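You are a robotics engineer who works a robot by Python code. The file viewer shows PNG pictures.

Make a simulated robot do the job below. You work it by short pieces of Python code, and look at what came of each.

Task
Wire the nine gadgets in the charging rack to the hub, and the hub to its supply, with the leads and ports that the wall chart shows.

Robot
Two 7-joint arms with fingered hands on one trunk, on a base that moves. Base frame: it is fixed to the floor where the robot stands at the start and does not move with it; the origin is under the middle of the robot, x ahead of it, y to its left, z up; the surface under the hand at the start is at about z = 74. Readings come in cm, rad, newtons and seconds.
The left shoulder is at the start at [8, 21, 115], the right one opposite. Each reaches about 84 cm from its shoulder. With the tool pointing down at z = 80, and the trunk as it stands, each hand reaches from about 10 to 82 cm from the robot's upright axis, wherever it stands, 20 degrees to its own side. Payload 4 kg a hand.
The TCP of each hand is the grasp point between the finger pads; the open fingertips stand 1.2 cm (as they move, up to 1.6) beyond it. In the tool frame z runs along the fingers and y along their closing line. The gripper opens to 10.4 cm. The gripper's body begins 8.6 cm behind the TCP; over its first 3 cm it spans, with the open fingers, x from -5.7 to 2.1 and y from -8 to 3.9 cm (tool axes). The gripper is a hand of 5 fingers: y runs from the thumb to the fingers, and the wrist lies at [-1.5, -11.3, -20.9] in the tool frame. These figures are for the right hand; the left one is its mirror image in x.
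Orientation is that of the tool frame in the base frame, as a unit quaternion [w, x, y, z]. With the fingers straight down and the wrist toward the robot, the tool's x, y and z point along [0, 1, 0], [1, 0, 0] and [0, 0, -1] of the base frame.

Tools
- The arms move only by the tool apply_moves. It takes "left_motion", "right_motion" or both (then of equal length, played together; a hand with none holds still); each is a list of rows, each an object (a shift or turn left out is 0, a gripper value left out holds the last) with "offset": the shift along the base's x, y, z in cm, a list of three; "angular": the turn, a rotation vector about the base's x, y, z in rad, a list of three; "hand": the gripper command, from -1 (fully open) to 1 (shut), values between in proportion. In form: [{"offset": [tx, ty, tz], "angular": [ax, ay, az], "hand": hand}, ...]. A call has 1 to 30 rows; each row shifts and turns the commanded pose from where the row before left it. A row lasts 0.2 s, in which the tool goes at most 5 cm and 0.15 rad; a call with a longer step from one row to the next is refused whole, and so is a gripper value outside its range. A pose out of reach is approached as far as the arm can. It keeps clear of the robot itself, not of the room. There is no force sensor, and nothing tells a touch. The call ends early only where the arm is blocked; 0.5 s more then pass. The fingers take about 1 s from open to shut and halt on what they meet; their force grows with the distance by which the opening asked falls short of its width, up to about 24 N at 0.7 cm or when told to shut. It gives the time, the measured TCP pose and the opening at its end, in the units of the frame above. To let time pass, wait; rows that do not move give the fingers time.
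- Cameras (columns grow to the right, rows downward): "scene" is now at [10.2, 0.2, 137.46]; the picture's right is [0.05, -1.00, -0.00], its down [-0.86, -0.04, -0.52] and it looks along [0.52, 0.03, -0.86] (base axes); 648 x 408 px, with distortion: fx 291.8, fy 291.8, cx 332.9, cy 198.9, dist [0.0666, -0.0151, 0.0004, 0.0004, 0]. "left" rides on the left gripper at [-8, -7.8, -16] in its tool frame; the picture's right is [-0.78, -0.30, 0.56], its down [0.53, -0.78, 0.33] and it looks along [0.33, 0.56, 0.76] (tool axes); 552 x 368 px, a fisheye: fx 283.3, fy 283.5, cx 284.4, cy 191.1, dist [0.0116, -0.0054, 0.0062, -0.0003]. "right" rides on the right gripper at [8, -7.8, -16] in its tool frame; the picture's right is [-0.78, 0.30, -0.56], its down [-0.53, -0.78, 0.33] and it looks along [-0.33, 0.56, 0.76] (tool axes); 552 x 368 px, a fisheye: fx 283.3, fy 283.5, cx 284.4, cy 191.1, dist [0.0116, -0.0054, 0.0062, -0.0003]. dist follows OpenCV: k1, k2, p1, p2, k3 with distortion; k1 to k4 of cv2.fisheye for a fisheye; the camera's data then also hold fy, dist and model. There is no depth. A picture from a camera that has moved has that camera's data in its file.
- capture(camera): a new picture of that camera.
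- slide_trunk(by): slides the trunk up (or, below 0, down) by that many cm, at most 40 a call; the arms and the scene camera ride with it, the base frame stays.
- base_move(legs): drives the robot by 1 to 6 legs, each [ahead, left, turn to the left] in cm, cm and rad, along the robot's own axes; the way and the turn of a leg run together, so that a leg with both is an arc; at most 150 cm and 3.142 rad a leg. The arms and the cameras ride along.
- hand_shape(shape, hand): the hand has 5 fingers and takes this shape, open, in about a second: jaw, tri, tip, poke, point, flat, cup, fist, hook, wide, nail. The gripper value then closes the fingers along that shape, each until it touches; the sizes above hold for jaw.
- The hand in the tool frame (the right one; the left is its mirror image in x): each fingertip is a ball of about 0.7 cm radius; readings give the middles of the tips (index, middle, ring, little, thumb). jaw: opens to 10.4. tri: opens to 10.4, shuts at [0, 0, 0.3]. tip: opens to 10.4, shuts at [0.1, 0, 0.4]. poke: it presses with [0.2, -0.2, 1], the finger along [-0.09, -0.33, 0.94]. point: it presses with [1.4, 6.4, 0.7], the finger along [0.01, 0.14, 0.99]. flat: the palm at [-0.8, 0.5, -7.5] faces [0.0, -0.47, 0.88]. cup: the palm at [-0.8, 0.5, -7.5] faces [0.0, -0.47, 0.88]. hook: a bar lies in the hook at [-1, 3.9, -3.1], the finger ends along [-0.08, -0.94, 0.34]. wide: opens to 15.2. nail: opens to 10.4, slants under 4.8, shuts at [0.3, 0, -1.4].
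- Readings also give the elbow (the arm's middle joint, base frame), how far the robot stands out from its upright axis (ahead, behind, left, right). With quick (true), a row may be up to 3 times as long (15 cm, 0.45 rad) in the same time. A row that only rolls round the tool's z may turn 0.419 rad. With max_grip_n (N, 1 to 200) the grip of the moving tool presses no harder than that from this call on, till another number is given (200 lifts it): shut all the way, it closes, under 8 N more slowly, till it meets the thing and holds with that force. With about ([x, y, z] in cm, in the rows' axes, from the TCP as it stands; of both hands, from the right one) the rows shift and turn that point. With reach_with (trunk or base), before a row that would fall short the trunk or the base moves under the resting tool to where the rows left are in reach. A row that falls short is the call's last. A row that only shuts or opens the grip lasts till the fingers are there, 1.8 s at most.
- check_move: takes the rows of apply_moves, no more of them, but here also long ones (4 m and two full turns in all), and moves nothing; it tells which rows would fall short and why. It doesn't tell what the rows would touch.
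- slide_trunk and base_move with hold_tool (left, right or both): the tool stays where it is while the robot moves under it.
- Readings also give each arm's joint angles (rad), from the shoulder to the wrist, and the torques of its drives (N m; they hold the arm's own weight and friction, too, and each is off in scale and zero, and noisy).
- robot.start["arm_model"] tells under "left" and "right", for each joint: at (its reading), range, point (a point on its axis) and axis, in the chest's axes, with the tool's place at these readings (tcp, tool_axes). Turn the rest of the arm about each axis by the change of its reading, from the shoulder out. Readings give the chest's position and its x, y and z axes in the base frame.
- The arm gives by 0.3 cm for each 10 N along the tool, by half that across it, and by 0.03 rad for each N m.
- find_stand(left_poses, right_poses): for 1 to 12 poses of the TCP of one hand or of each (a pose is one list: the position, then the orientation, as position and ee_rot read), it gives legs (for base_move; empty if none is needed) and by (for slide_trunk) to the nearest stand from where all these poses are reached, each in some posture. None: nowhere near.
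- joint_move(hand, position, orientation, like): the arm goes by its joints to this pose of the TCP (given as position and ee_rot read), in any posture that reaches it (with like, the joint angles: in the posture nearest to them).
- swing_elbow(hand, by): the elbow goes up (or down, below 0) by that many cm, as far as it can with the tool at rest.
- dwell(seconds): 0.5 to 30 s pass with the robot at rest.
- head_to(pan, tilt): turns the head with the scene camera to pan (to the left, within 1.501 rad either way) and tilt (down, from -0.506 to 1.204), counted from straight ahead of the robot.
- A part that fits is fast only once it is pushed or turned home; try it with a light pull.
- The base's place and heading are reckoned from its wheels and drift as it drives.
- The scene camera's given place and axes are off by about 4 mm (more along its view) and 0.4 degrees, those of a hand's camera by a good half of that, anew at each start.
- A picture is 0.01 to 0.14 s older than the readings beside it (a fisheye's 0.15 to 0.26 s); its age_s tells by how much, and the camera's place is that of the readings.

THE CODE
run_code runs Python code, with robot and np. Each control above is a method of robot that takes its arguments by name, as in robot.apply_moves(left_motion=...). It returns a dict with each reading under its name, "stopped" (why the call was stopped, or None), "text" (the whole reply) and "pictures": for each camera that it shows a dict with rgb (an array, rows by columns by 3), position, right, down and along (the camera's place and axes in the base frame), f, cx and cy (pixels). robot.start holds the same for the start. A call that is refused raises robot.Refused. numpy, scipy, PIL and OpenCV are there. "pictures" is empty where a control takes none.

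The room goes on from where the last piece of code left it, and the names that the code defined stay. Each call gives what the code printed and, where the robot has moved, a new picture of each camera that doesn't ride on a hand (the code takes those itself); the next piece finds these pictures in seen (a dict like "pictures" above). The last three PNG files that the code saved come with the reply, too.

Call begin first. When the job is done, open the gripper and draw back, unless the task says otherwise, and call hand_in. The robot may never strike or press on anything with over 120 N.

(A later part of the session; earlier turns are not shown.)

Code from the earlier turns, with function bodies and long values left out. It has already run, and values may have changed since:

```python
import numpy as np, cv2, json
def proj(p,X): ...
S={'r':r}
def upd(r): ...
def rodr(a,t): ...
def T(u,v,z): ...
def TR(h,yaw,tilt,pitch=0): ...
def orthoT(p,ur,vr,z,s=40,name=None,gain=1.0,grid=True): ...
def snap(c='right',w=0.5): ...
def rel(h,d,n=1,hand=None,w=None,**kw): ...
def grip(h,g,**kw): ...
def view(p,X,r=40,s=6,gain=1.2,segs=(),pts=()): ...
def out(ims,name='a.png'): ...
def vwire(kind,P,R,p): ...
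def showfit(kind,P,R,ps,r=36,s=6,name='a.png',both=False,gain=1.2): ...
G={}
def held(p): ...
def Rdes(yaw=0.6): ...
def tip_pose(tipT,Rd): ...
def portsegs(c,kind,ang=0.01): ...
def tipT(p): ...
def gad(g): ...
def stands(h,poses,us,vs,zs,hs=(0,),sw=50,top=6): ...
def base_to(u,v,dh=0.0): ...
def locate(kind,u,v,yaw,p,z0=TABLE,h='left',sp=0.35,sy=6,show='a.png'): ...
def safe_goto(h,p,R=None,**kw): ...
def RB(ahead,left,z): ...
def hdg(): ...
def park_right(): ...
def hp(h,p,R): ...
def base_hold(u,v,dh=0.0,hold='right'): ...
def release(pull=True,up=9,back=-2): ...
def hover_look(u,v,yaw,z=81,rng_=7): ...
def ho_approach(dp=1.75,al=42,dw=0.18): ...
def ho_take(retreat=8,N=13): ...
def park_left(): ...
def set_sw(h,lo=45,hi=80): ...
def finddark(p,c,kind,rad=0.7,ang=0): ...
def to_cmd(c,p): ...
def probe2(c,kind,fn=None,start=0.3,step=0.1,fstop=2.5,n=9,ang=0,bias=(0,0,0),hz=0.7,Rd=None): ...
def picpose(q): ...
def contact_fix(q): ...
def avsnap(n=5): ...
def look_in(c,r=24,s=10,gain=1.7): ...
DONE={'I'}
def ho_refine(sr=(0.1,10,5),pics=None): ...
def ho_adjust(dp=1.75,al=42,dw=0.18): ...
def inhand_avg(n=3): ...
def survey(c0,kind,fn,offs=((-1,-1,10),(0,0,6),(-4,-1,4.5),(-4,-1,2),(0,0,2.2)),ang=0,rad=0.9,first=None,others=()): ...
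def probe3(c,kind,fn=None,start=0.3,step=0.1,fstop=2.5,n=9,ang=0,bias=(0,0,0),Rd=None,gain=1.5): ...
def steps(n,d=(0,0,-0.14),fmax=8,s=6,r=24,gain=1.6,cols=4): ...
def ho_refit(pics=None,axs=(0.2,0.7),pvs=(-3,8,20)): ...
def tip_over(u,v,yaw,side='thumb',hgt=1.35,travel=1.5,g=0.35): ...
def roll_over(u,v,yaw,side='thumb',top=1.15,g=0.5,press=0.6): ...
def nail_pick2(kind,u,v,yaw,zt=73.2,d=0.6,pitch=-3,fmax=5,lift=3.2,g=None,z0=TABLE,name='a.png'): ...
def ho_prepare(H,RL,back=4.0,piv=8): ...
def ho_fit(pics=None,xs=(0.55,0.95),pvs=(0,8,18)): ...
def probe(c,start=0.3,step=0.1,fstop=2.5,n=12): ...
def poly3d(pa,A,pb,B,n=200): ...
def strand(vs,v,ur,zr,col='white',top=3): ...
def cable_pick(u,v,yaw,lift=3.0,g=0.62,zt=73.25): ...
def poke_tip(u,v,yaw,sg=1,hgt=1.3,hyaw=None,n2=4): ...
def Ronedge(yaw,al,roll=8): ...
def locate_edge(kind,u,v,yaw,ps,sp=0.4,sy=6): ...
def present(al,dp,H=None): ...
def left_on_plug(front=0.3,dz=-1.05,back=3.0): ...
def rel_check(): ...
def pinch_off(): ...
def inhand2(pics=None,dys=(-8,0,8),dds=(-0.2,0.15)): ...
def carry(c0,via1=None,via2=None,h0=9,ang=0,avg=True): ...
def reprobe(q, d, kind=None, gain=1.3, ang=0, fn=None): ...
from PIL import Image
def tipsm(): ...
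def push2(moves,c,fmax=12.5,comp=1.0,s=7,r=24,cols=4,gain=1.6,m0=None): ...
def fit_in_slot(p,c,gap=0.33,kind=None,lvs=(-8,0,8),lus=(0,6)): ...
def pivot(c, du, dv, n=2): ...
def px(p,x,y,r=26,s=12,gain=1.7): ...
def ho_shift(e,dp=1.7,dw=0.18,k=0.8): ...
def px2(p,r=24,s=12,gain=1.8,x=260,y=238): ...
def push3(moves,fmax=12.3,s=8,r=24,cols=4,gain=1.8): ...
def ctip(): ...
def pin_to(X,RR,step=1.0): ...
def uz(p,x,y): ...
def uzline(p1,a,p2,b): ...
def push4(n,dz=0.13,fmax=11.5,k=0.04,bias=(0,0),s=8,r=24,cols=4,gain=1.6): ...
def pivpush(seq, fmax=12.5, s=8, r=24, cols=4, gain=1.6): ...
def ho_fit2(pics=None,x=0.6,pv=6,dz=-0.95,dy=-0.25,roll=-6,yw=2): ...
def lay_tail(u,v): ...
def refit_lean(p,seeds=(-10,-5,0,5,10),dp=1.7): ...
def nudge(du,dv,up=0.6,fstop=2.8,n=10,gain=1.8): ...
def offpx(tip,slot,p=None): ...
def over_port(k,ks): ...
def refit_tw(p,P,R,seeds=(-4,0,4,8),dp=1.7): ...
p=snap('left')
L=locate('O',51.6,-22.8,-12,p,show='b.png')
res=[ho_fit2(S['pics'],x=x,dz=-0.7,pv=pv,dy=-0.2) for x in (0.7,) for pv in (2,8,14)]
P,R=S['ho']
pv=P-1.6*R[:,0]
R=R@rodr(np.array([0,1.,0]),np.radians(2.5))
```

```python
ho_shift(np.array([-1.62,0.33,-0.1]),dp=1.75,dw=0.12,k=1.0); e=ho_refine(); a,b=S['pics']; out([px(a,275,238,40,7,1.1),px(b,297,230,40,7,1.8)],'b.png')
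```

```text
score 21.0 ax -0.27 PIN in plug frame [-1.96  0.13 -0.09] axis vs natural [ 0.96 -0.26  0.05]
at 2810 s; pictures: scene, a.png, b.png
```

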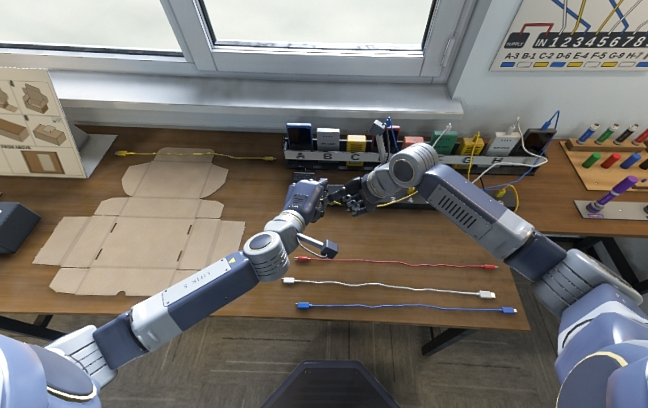

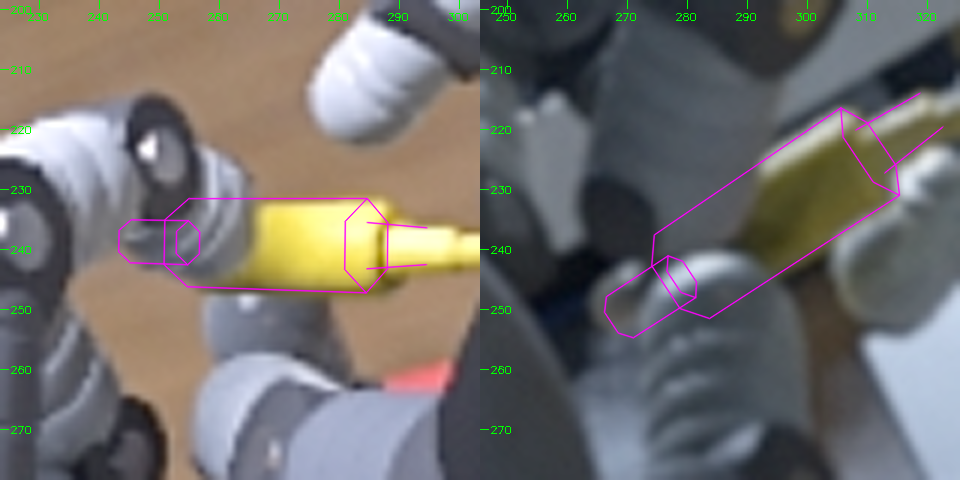

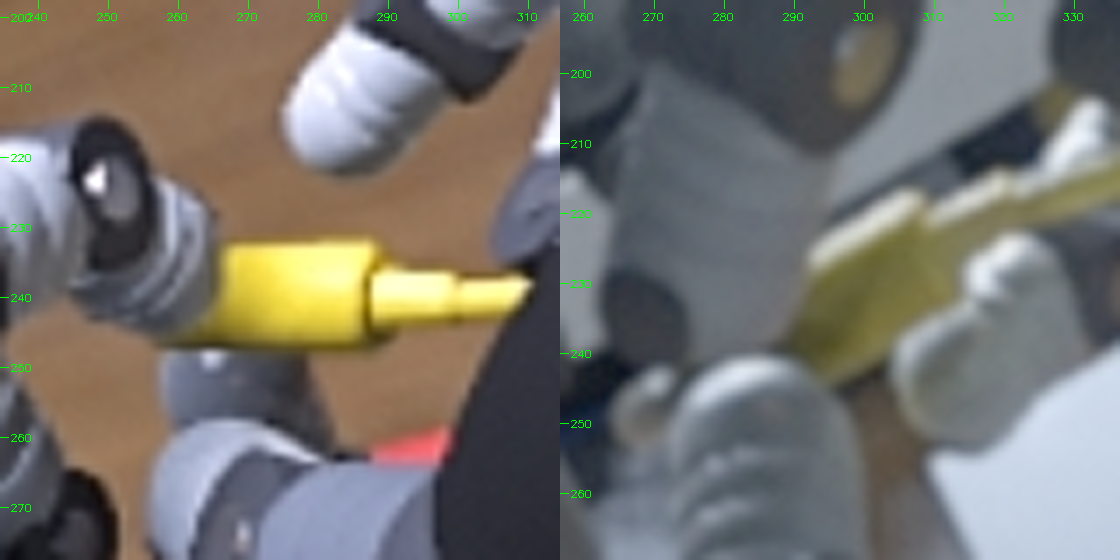

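```python
S['dp']=1.78; ho_take(N=10); inhand2()
```

```text
right grip 0.21 [0.23, 0.64, 0.54] [0.04, -1.25, 0.25]
open 0.01 score 33.0 ax -0.19 pinch [-0.03 -0.02  0.44] rot vs natural [-0.    1.47  1.36]
open 0.01 score 34.0 ax -0.19 pinch [-0.04 -0.04  0.44] rot vs natural [-0.    1.34  1.16]
PIN in plug frame [-1.72  0.22  0.11]
at 2823 s; pictures: scene, a.png
```

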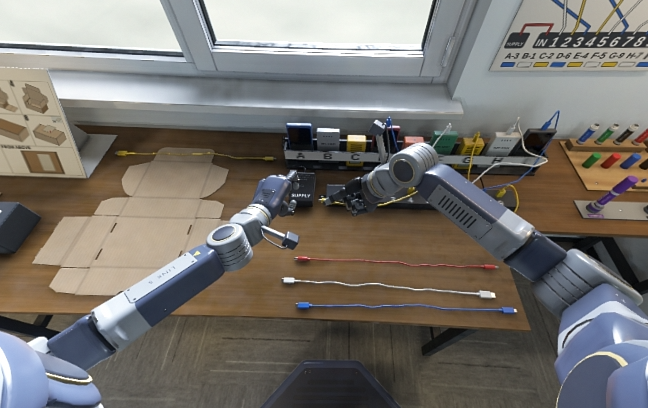

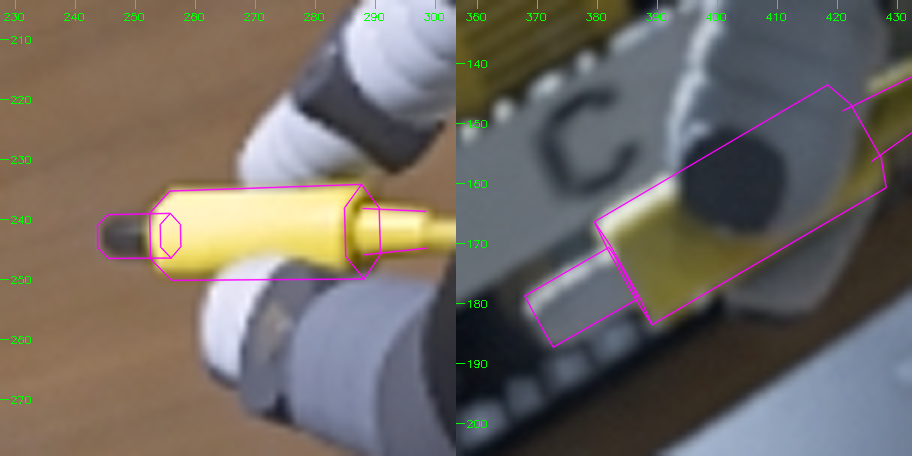

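```python
inhand_avg(); park_left(); cE=gad('E'); hp('right',*tip_pose(cE+[0,0,-0.9],Rdes(0)))
stands('right',[tip_pose(cE+[0,0,-1],Rdes(0)),tip_pose(cE+[-4,0,11],Rdes(0))],(10,),(-24,-18,-12),(123,))
safe_goto('right',T(58,-36,99),step=2); base_hold(10,-17,0.0,hold='right'); set_sw('right')
p=carry(cE,via1=(61,-42,101),via2=(66,-47,102),avg=False,h0=11); P,R=held(p)
qq,sc=finddark(p,cE,'O',1.5); print(qq-cE,sc); out([view(p,T(*cE),40,7,1.5,segs=[(portsegs(qq,'O',0),(0,255,0))]),view(p,P,40,7,1.5,segs=[(vwire('O',P,R,p),(255,0,255))])])
```

```text
depths [21.01 20.95 20.9  20.97]
right {'lit': [80, -50, 95], 'litk': [79, -48, 99], 'idxk': [82, -43, 94], 'thb': [75, -41, 92], 'wrist': [65, -37, 105], 'cam': [70, -30, 97]}
(0.6, 10, -12, 123, 0, array([ 0.57,  0.92, -1.12,  1.01, -0.02, -1.07,  0.49]), 50)
(0.5, 10, -18, 123, 0, array([ 0.45,  0.92, -1.12,  1.02, -0.06, -1.17,  0.58]), 50)
(0.42, 10, -24, 123, 0, array([ 0.3 ,  0.93, -1.1 ,  0.98, -0.08, -1.25,  0.67]), 50)
base (array([  9.95, -16.33]), np.float64(-0.0018623279155293715))
right tcp [ 58.31 -35.91  99.07] q [ 1.12  1.02 -1.21  1.61  1.44 -1.52  1.49] elb [ 27.32 -60.87 106.66] sw 54 open 0.0
right tcp [ 65.89 -47.01 101.99] q [ 0.83  1.23 -1.4   1.75  0.35 -1.64  0.68] elb [ 35.42 -59.56 112.59] sw 69 open 0.0
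[ 0.11 -0.03  0.  ] 68.42253112792969
at 2858 s; pictures: scene, b.png, a.png
```

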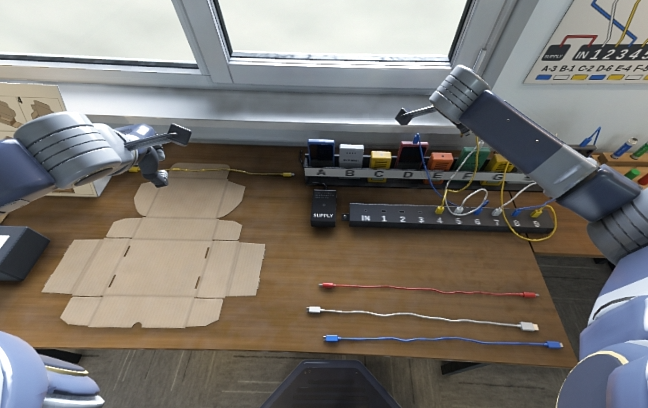

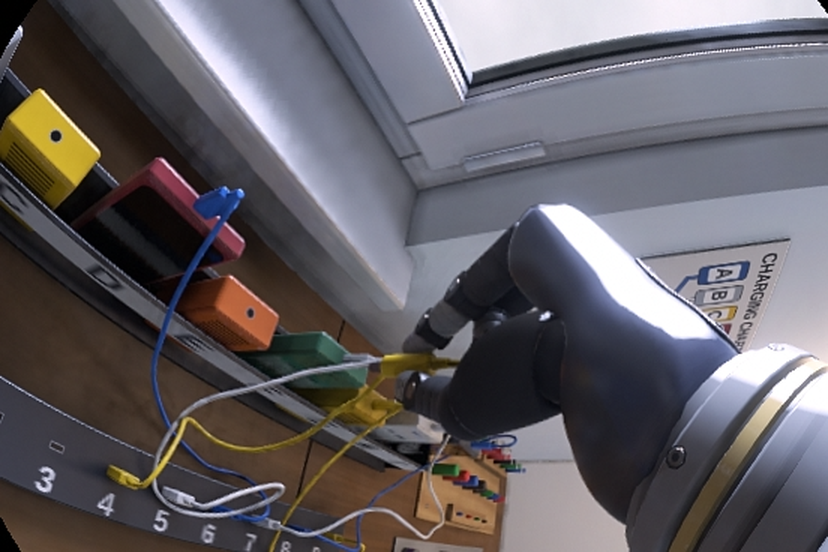

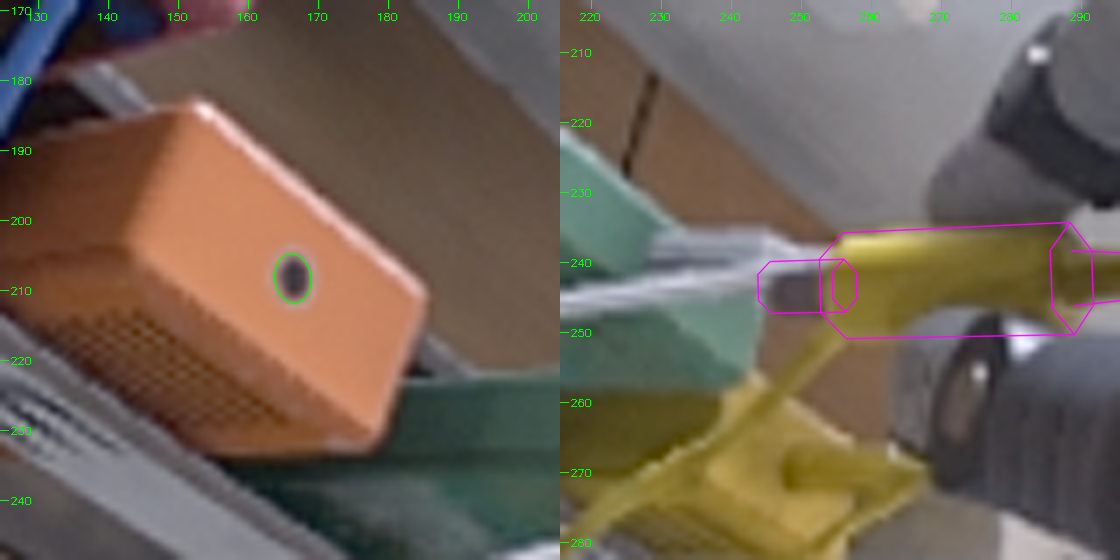

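```python
c=survey(cE,'O',finddark,first=p,rad=0.6,offs=((0,0,8),(0,0,5),(-1.5,0,3.5),(0,0,2.2)))
Image.fromarray(S['ps'][-1]['rgb']).resize((828,552),Image.LANCZOS).save('b.png')
```

```text
tri [ 77.75 -47.47  85.52] d [ 0.13 -0.07 -0.07] res [0.014, 0.005, 0.071, 0.056, 0.058] sc [68, 71, 71, 67, 67]
autofit shift [-0.02 -0.   -0.03] rot [ 0.    0.19 -0.08] ax -0.00 score 9.9
tilt [ 0.  0. -1.] yaw -0.0727940733711657
at 2871 s; pictures: scene, a.png, b.png
```

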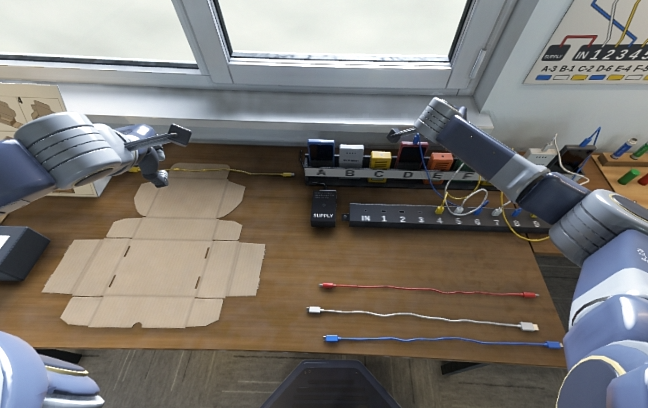

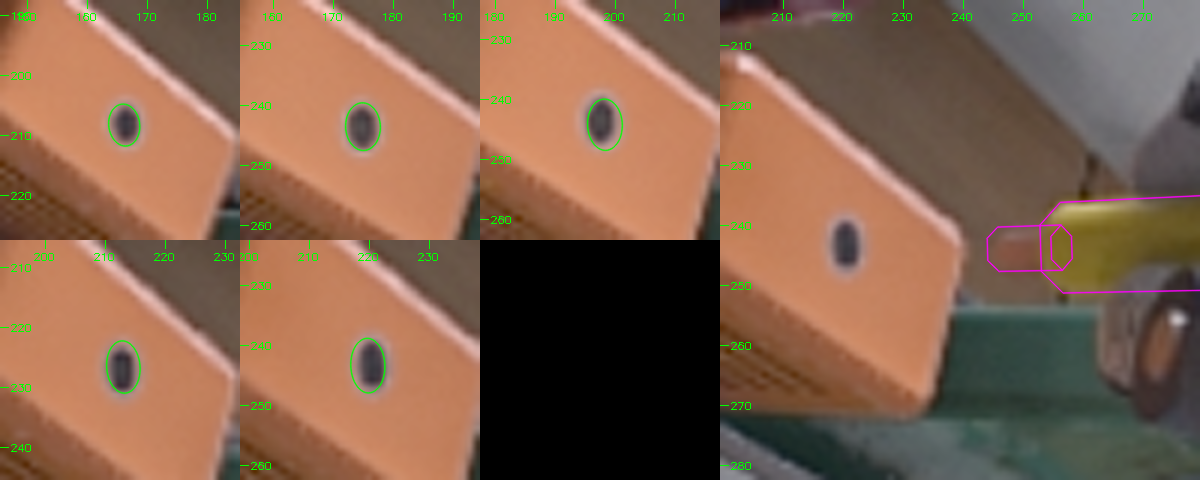

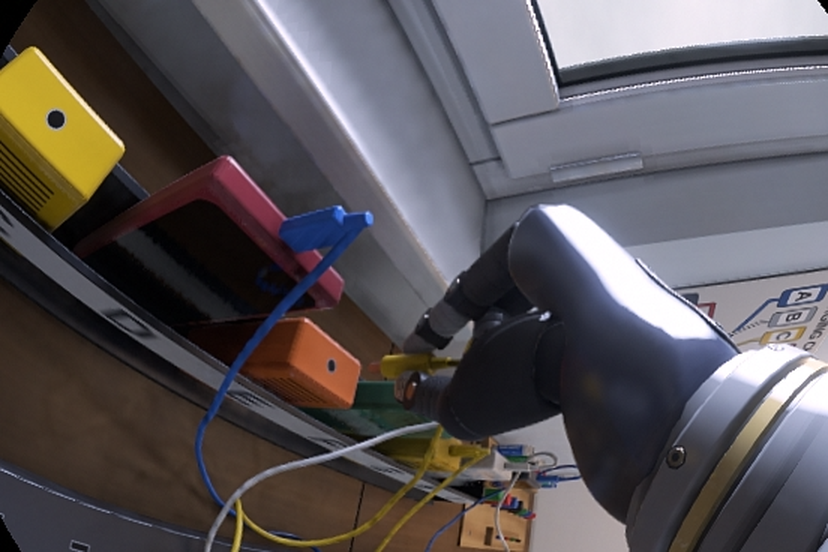

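```python
q=probe3(c,'O',fn=finddark,Rd=Rdes(0),gain=1.4); print(proj(S['pre'],T(*tipT(S['pre']))),proj(S['pre'],T(*q)))
```

```text
pic-CMD sd [0.04 0.1  0.05] local [ 0.04 -0.03  0.  ] 56 tilt [-0.01 -0.   -1.  ]
[[ 0.2   0.1   0.   -0.1 ]
 [-0.25  1.74  2.16  2.92]]
[[246.44 244.5 ]] [[239.57 243.97]]
at 2889 s; pictures: scene, a.png
```

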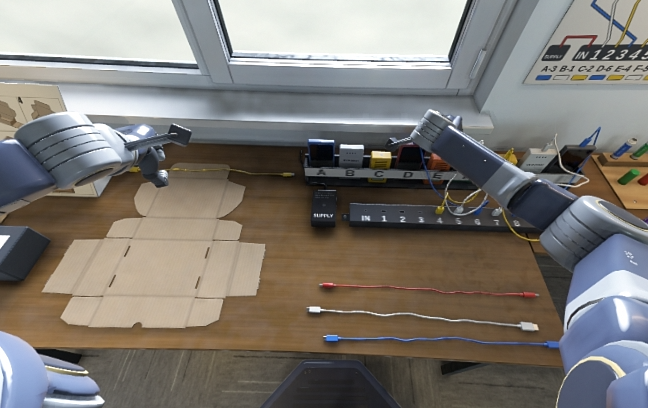

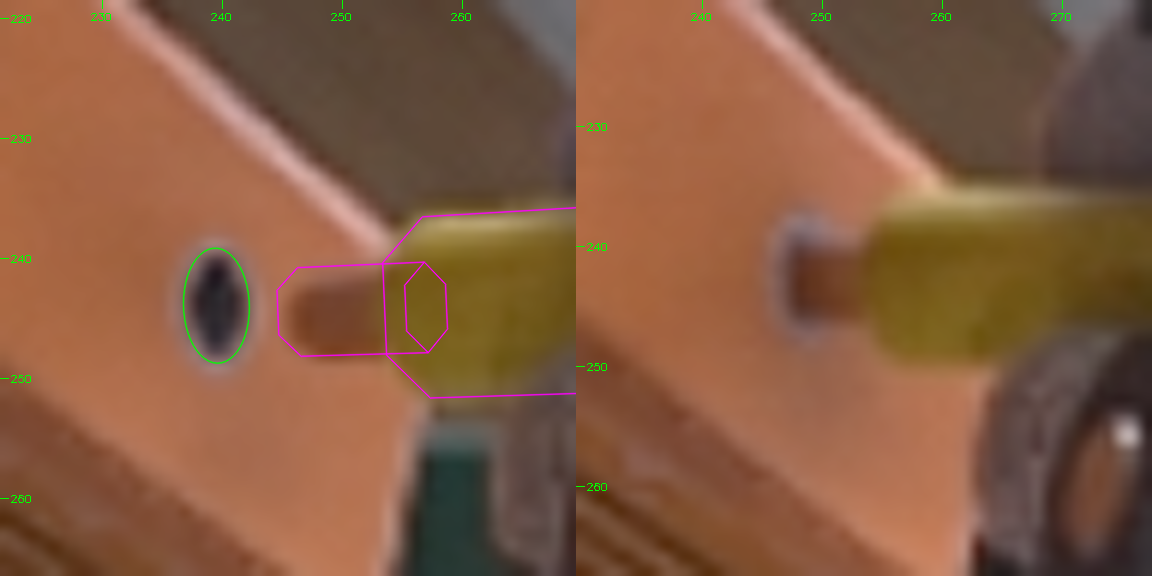

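```python
pivpush([(-0.3,0.3,0.13)]*4,fmax=9,gain=1.4)
```

```text
[[0.4 0.3 0.4 0.6]
 [0.7 0.5 0.8 0.7]
 [4.2 4.2 5.5 6.6]] thumb [-0.21, -1.25, 0.34] idx [0.09, 0.63, 0.49]
at 2893 s; pictures: scene, a.png
```

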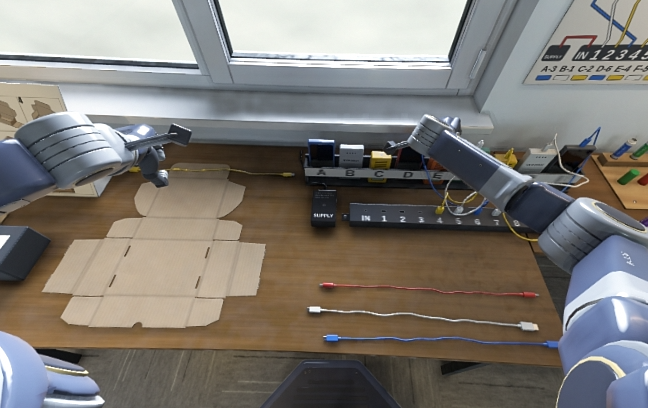

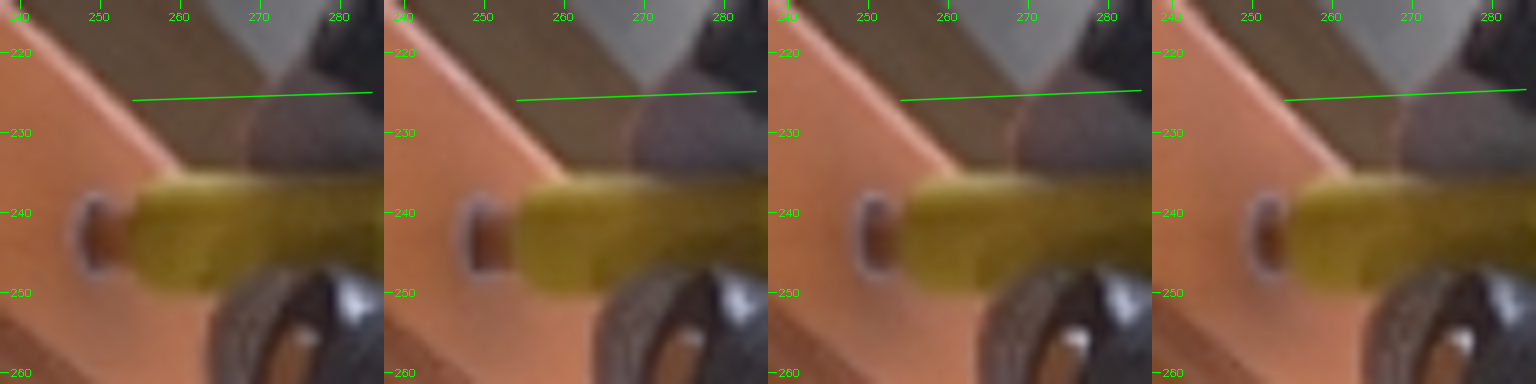

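```python
pivpush([(-0.2,0.1,0.13)]*8,fmax=12.3,gain=1.4)
```

```text
[[ 0.7 -0.   0.8  1.4  1.4  1.7  1.7  0.6]
 [ 1.   1.2  0.8  0.8  1.1  1.2  0.8  1.6]
 [ 7.5  9.7 10.   8.1  8.1  9.5 10.8 12.5]] thumb [-0.32, -1.32, 0.28] idx [0.09, 0.63, 0.49]
at 2901 s; pictures: scene, a.png
```

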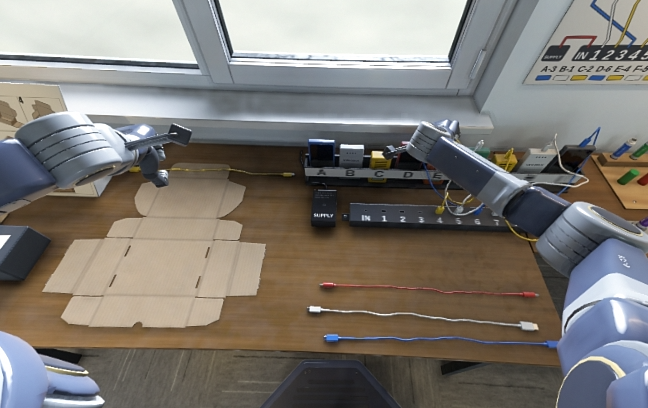

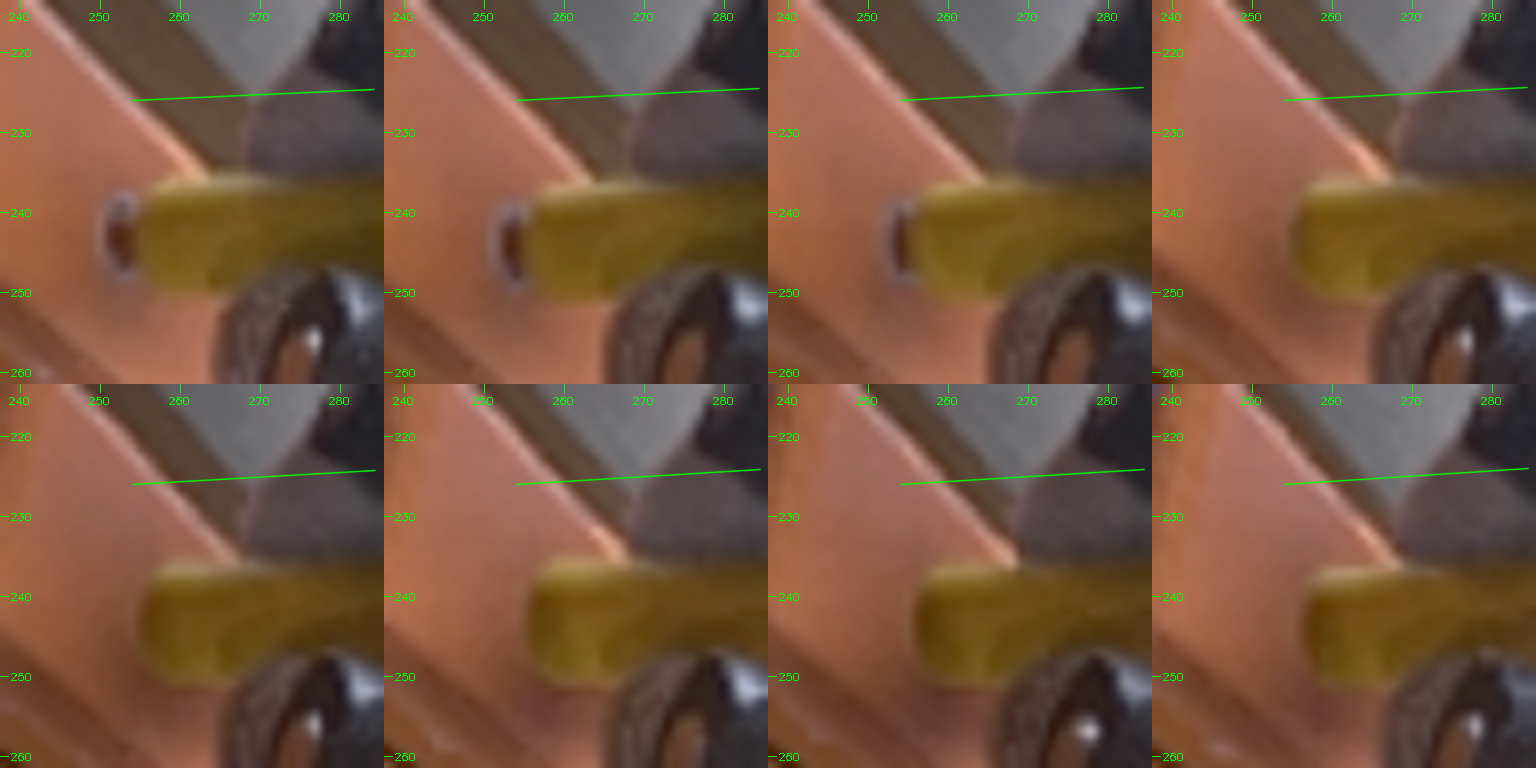

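```python
p=release(pull=True,up=11,back=-1); DONE.add('E')
Image.fromarray(p['rgb']).resize((828,552),Image.LANCZOS).save('b.png')
```

```text
pull [10.6, 5.8, 3.6, 0.7, -1.2, -5.1]
at 2913 s; pictures: scene, a.png, b.png
```

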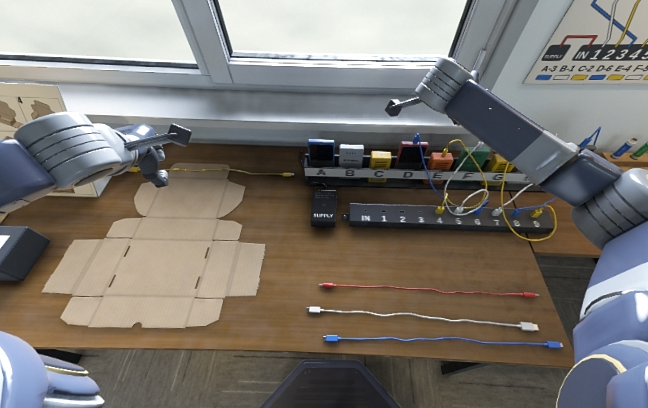

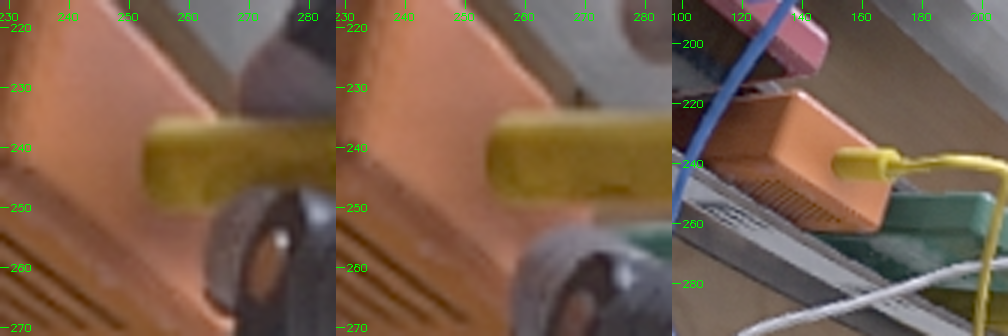

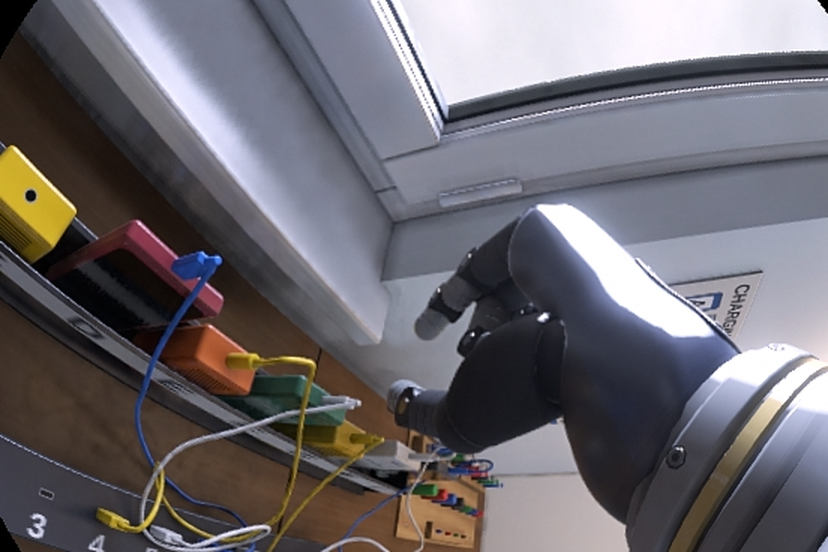

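```python
rel('right',(-14,0,3),5); park_right(); set_sw('right')
stands('left',[(T(33.3,-15,73.2),TR('left',0,0,-3))],(-10,-7,-4,0),(-30,-22,-15,-8),(123,128),top=10)
ps=snap('scene'); orthoT(ps,(28,60),(-68,4),74.6,18,'a.png',gain=1.1)
```

```text
right tcp [ 57.88 -46.31 105.91] q [ 1.5   1.14 -1.25  1.99  1.24 -1.09  0.25] elb [ 17.69 -64.21 109.24] sw 60 open 2.46
(0.88, -10, -8, 128, 0, array([-0.04,  0.57, -1.53,  1.1 , -0.14, -1.13,  1.63]), 50)
(0.81, -7, -8, 128, 0, array([-0.01,  0.56, -1.63,  1.17, -0.15, -1.19,  1.69]), 50)
(0.76, -10, -15, 123, 0, array([ 0.44,  0.59, -1.81,  1.46, -0.12, -1.21,  1.48]), 50)
(0.76, -10, -15, 128, 0, array([ 0.39,  0.54, -1.8 ,  1.29, -0.19, -1.08,  1.56]), 50)
(0.75, -10, -8, 123, 0, array([ 0.03,  0.61, -1.55,  1.28, -0.09, -1.26,  1.54]), 49)
(0.68, -7, -8, 123, 0, array([ 0.06,  0.61, -1.65,  1.35, -0.09, -1.33,  1.63]), 50)
(0.64, -7, -15, 123, 0, array([ 0.48,  0.59, -1.92,  1.53, -0.15, -1.27,  1.56]), 50)
(0.64, -7, -15, 128, 0, array([ 0.44,  0.53, -1.93,  1.36, -0.22, -1.14,  1.63]), 50)
(0.62, -4, -8, 123, 0, array([ 0.06,  0.6 , -1.73,  1.41, -0.1 , -1.39,  1.7 ]), 50)
(0.55, -10, -22, 123, 0, array([ 0.86,  0.59, -2.02,  1.59, -0.16, -1.1 ,  1.35]), 50)
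at 2918 s; pictures: scene, a.png
```

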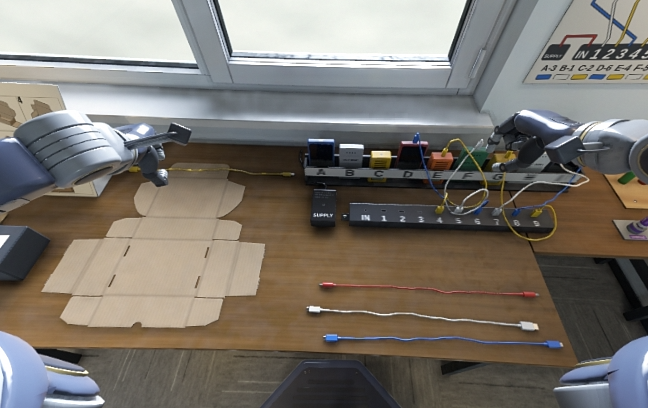

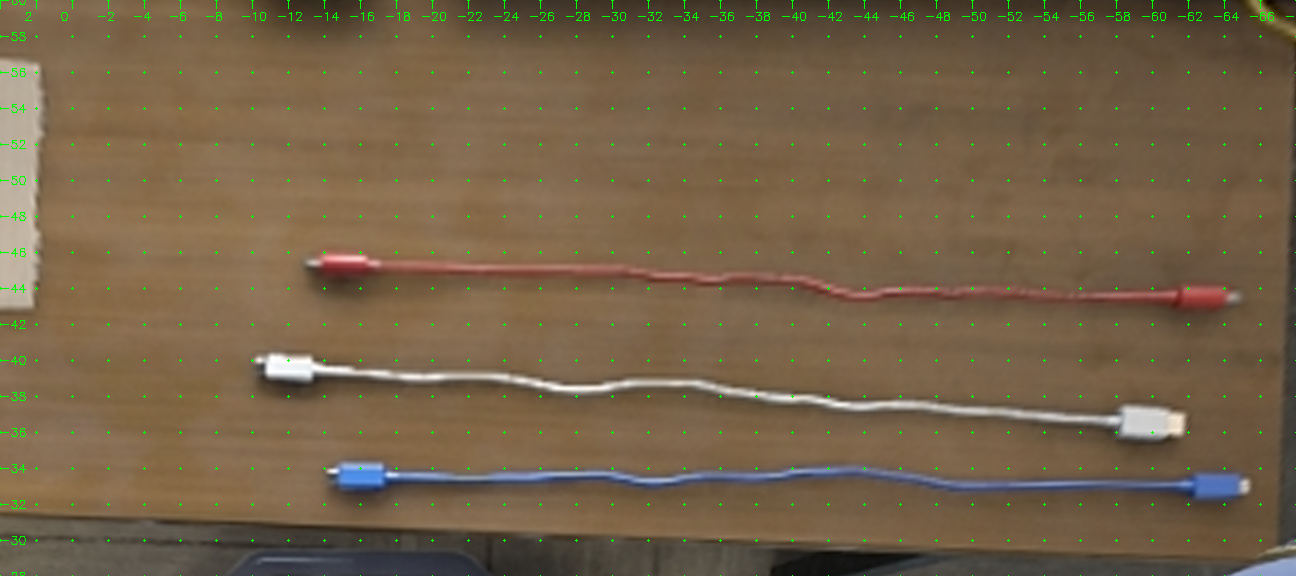

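```python
base_to(-7,-15); G['col']='blue'; G['kind']='C'
p=hover_look(33,-15,-1); set_sw('left'); p=snap('left'); L=locate('C',32.8,-15.1,-1,p,sp=0.5)
```

```text
base (array([ -6.96, -15.58]), np.float64(-0.0028623279155293724))
left tcp [ 34.09 -11.94  80.79] q [ 0.41  1.11 -2.11  1.83  0.23 -1.36  1.84] elb [ 25.47  18.07 109.88] sw 85 open 2.6
left tcp [ 34.12 -11.74  80.77] q [ 0.56  0.87 -1.98  1.82  0.08 -1.4   1.57] elb [ 19.94  19.82 103.68] sw 65 open 2.6
plug at [ 32.7  -15.33  74.48] yaw 1.2 score 28.9
at 2926 s; pictures: scene, b.png, a.png
```

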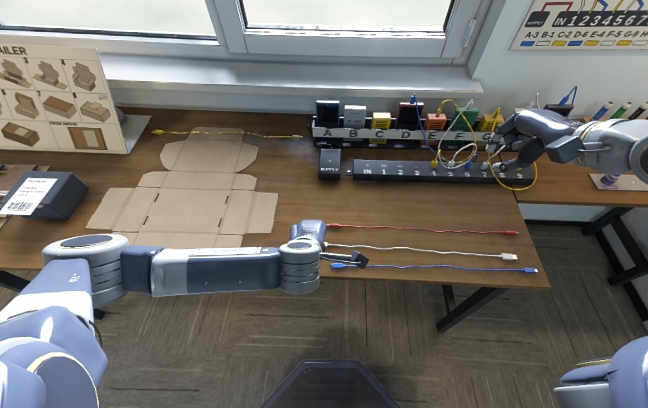

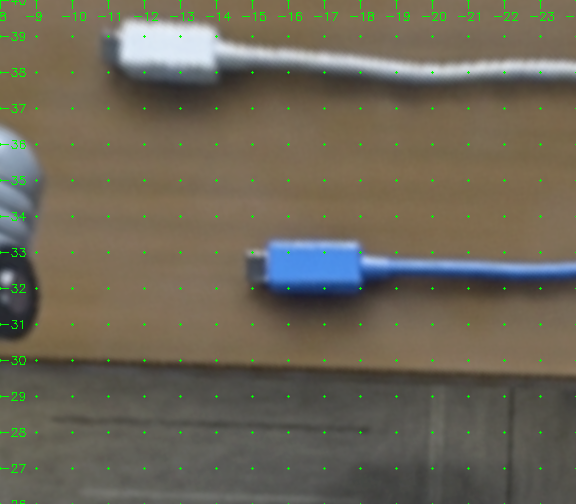

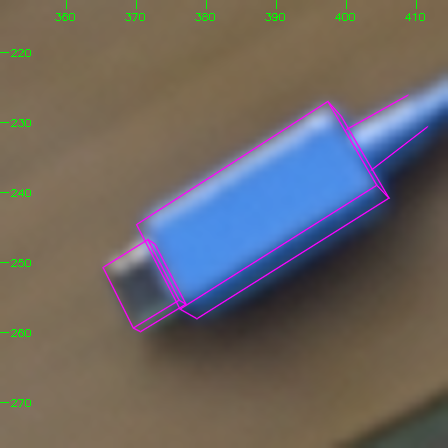

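```python
nail_pick2('C',*L); Image.open('a.png').save('b.png')
if 0.55<S['r']['left_opening']<1.1:
    rel('left',(2,0,7),4); ho_prepare(RB(49,1,87),TR('left',hdg()-20,-10,-35))
    res=[ho_fit2(S['pics'],x=x,dz=-0.9,pv=pv,dy=-0.22) for x in (0.5,0.7) for pv in (2,7)]
    res.sort(key=lambda t:-t[0]); _,P,R,S['ax']=res[0]; S['ho']=(P,R); showfit('C',P,R,list(S['pics']),r=36,s=8,gain=1.2)
```

```text
plug at [ 32.57 -15.52  74.47] yaw 1.7 score 20.2
corr [-0.13 -0.18] touch: lag -0.01 0.14 [ 0.4  -0.24  2.  ] [74.79 74.83]
grip 1.01
lifted, opening 0.81
left tcp [ 42.31 -14.48  87.04] q [ 0.78  0.92 -2.15  1.77 -0.65 -0.86  1.91] elb [ 17.27  24.51 105.46] sw 74 open 0.8
right tcp [ 42.78 -19.32  89.49] q [ 0.67  0.95 -1.34  1.34  1.38 -1.3   1.4 ] elb [ 19.01 -52.81 104.69] sw 57 open 2.77
score 25.5 in left tool [ 0.66 -0.29 -0.94] rot [-9.06  5.84  2.14] ax -0.25 open 0.8
a [ 0.31  0.95 -0.07]
right {'lit': [41, -25, 87], 'litk': [41, -28, 90], 'idxk': [47, -25, 91], 'thb': [44, -21, 96], 'wrist': [39, -31, 108], 'cam': [48, -25, 108]}
score 28.5 in left tool [ 0.46 -0.36 -0.94] rot [-4.89  2.72  1.83] ax -0.11
score 26.6 in left tool [ 0.64 -0.31 -0.92] rot [-8.01  5.6   1.56] ax -0.22
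score 26.6 in left tool [ 0.7  -0.32 -0.89] rot [-5.33  1.78  2.27] ax -0.24
score 25.7 in left tool [ 0.78 -0.26 -0.93] rot [-8.16  5.66  2.54] ax -0.33
at 2945 s; pictures: scene, b.png, a.png
```

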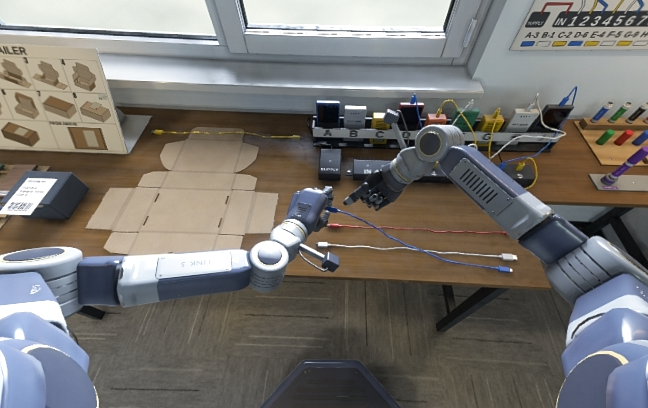

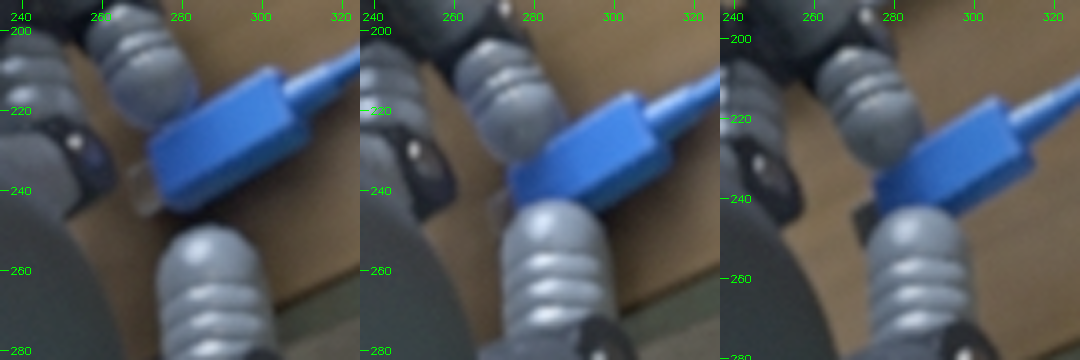

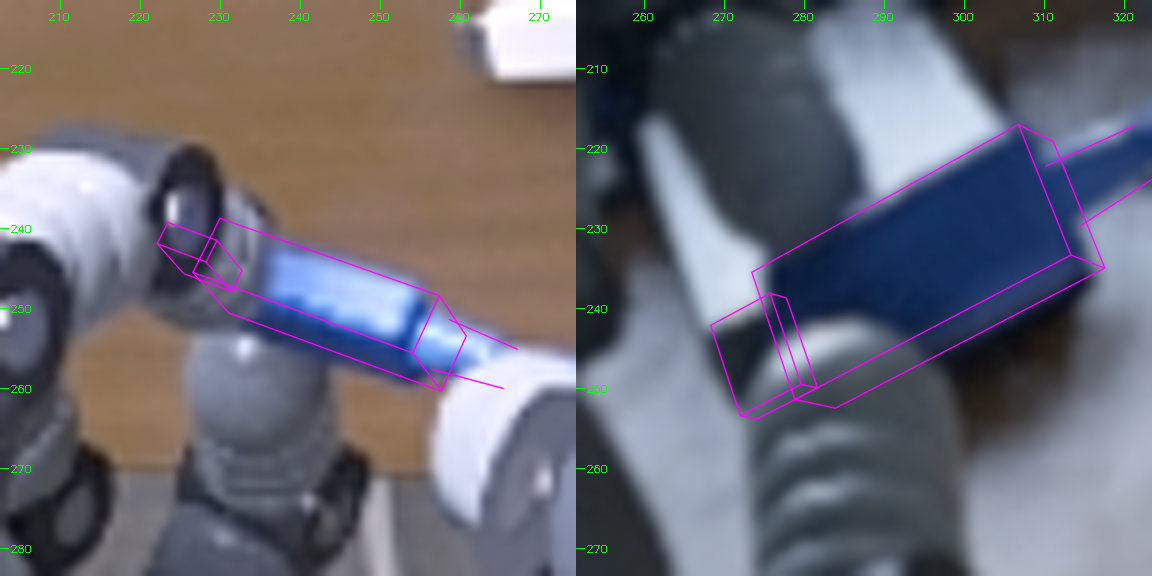

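```python
_,P,R,S['ax']=res[1]; S['ho']=(P,R)
ho_approach(dp=1.8,al=34,dw=0.14); e=ho_refine(); a,b=S['pics']; out([px(a,275,238,40,7,1.1),px(b,297,230,40,7,1.8)],'b.png')
```

```text
left opening 0.8
score 22.1 ax -0.14 PIN in plug frame [-1.61  0.14  0.17] axis vs natural [ 0.99 -0.1  -0.12]
at 2949 s; pictures: scene, a.png, b.png
```

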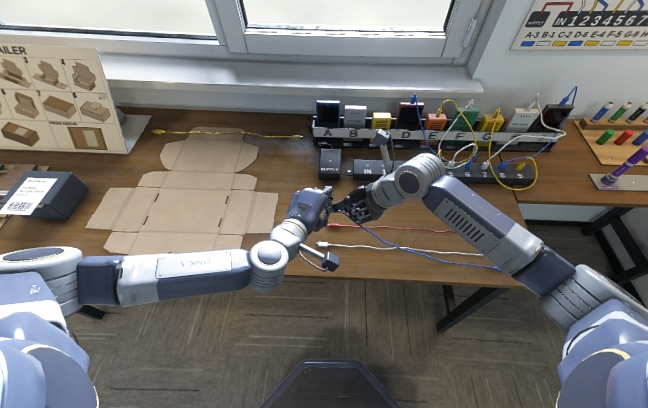

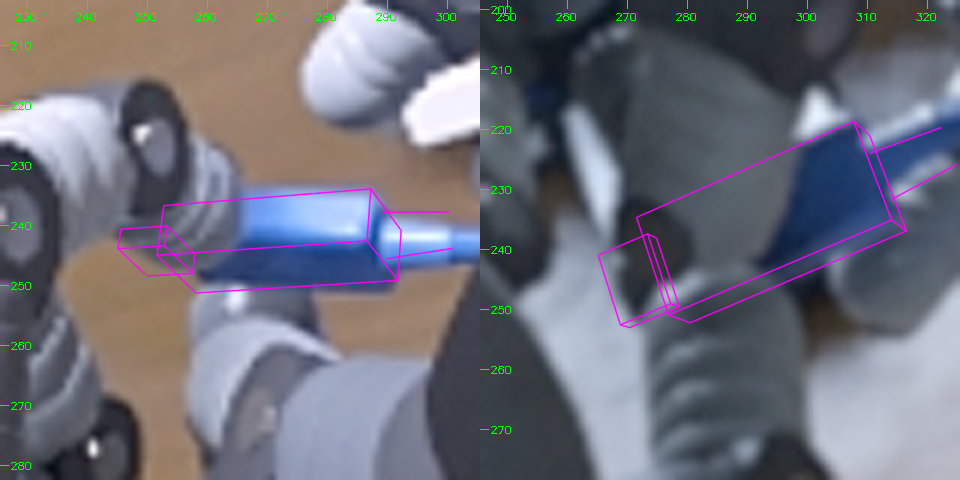

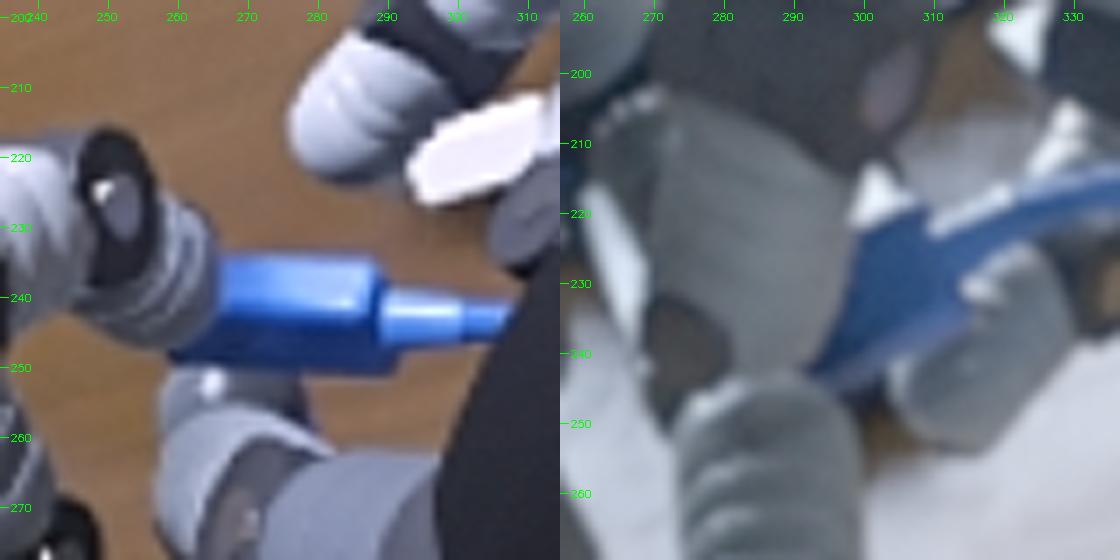

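```python
ho_shift(np.array([-1.62,0.1,0.17]),dp=1.72,dw=0.1); ho_take(N=9); inhand2()
```

```text
right grip 0.02 [0.08, 0.72, 0.48] [0.04, -1.0, 0.32]
open 0.02 score 40.6 ax -0.13 pinch [0.13 0.15 0.5 ] rot vs natural [0.67 2.31 2.32]
open 0.02 score 42.4 ax -0.13 pinch [0.1  0.17 0.54] rot vs natural [1.91 4.34 3.63]
PIN in plug frame [-1.77  0.17 -0.13]
at 2961 s; pictures: scene, a.png
```

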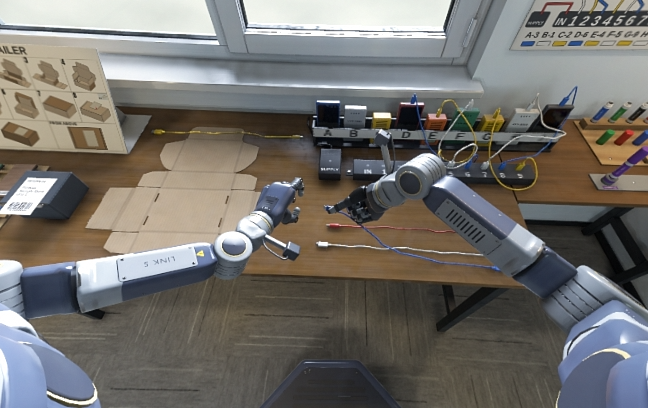

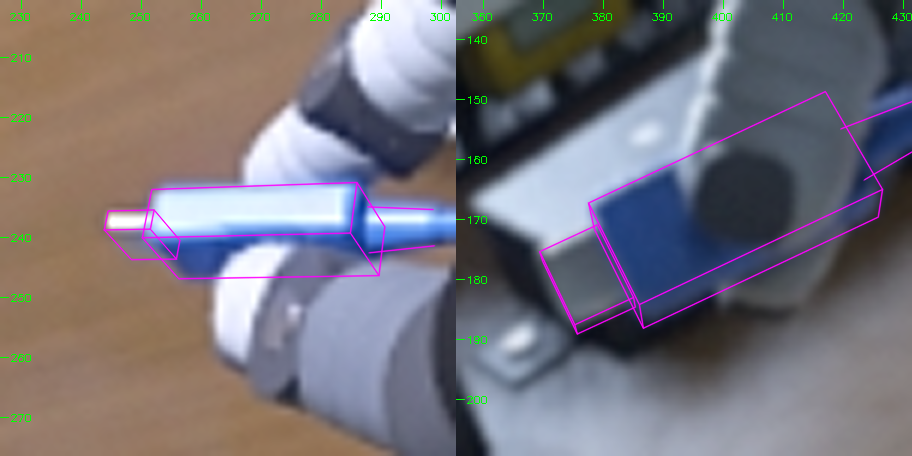

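```python
inhand_avg(); park_left(); set_sw('right')
safe_goto('right',T(37,-28,104),step=2.5); safe_goto('right',T(36,-33,116),step=1.5); set_sw('right'); safe_goto('right',T(36,-33,125),step=1.0)
safe_goto('right',T(50,-13,125),step=1.0); base_hold(3,-19,0.0); safe_goto('right',T(54,-12,125),step=1.0); set_sw('right'); upd(robot.dwell(seconds=4))
ps=lay_tail(54,-12); out([view(ps,T(55,-22,78),70,5,1.2)])
```

```text
depths [20.91 21.   20.82 20.74]
right tcp [ 41.18 -15.73  89.42] q [ 0.74  0.85 -1.43  1.61  1.08 -1.18  1.84] elb [ 16.3  -52.71 102.17] sw 54 open 0.02
right tcp [ 36.12 -32.95 115.99] q [ 1.08  1.33 -0.91  1.8   1.75 -1.76  1.82] elb [ 13.35 -62.44 114.88] sw 54 open 0.02
base (array([  2.31, -18.64]), np.float64(-0.0008623279155293706))
right tcp [ 53.96 -11.89 124.8 ] q [ 0.35  1.81 -1.13  1.3   1.78 -1.49  2.16] elb [ 37.6  -50.95 129.46] sw 78 open 0.02
right tcp [ 52.83 -28.08 108.03] q [ 0.89  1.39 -1.29  1.65  1.66 -1.35  1.82] elb [ 27.63 -63.64 116.89] sw 72 open 0.02
at 3007 s; pictures: scene, a.png
```

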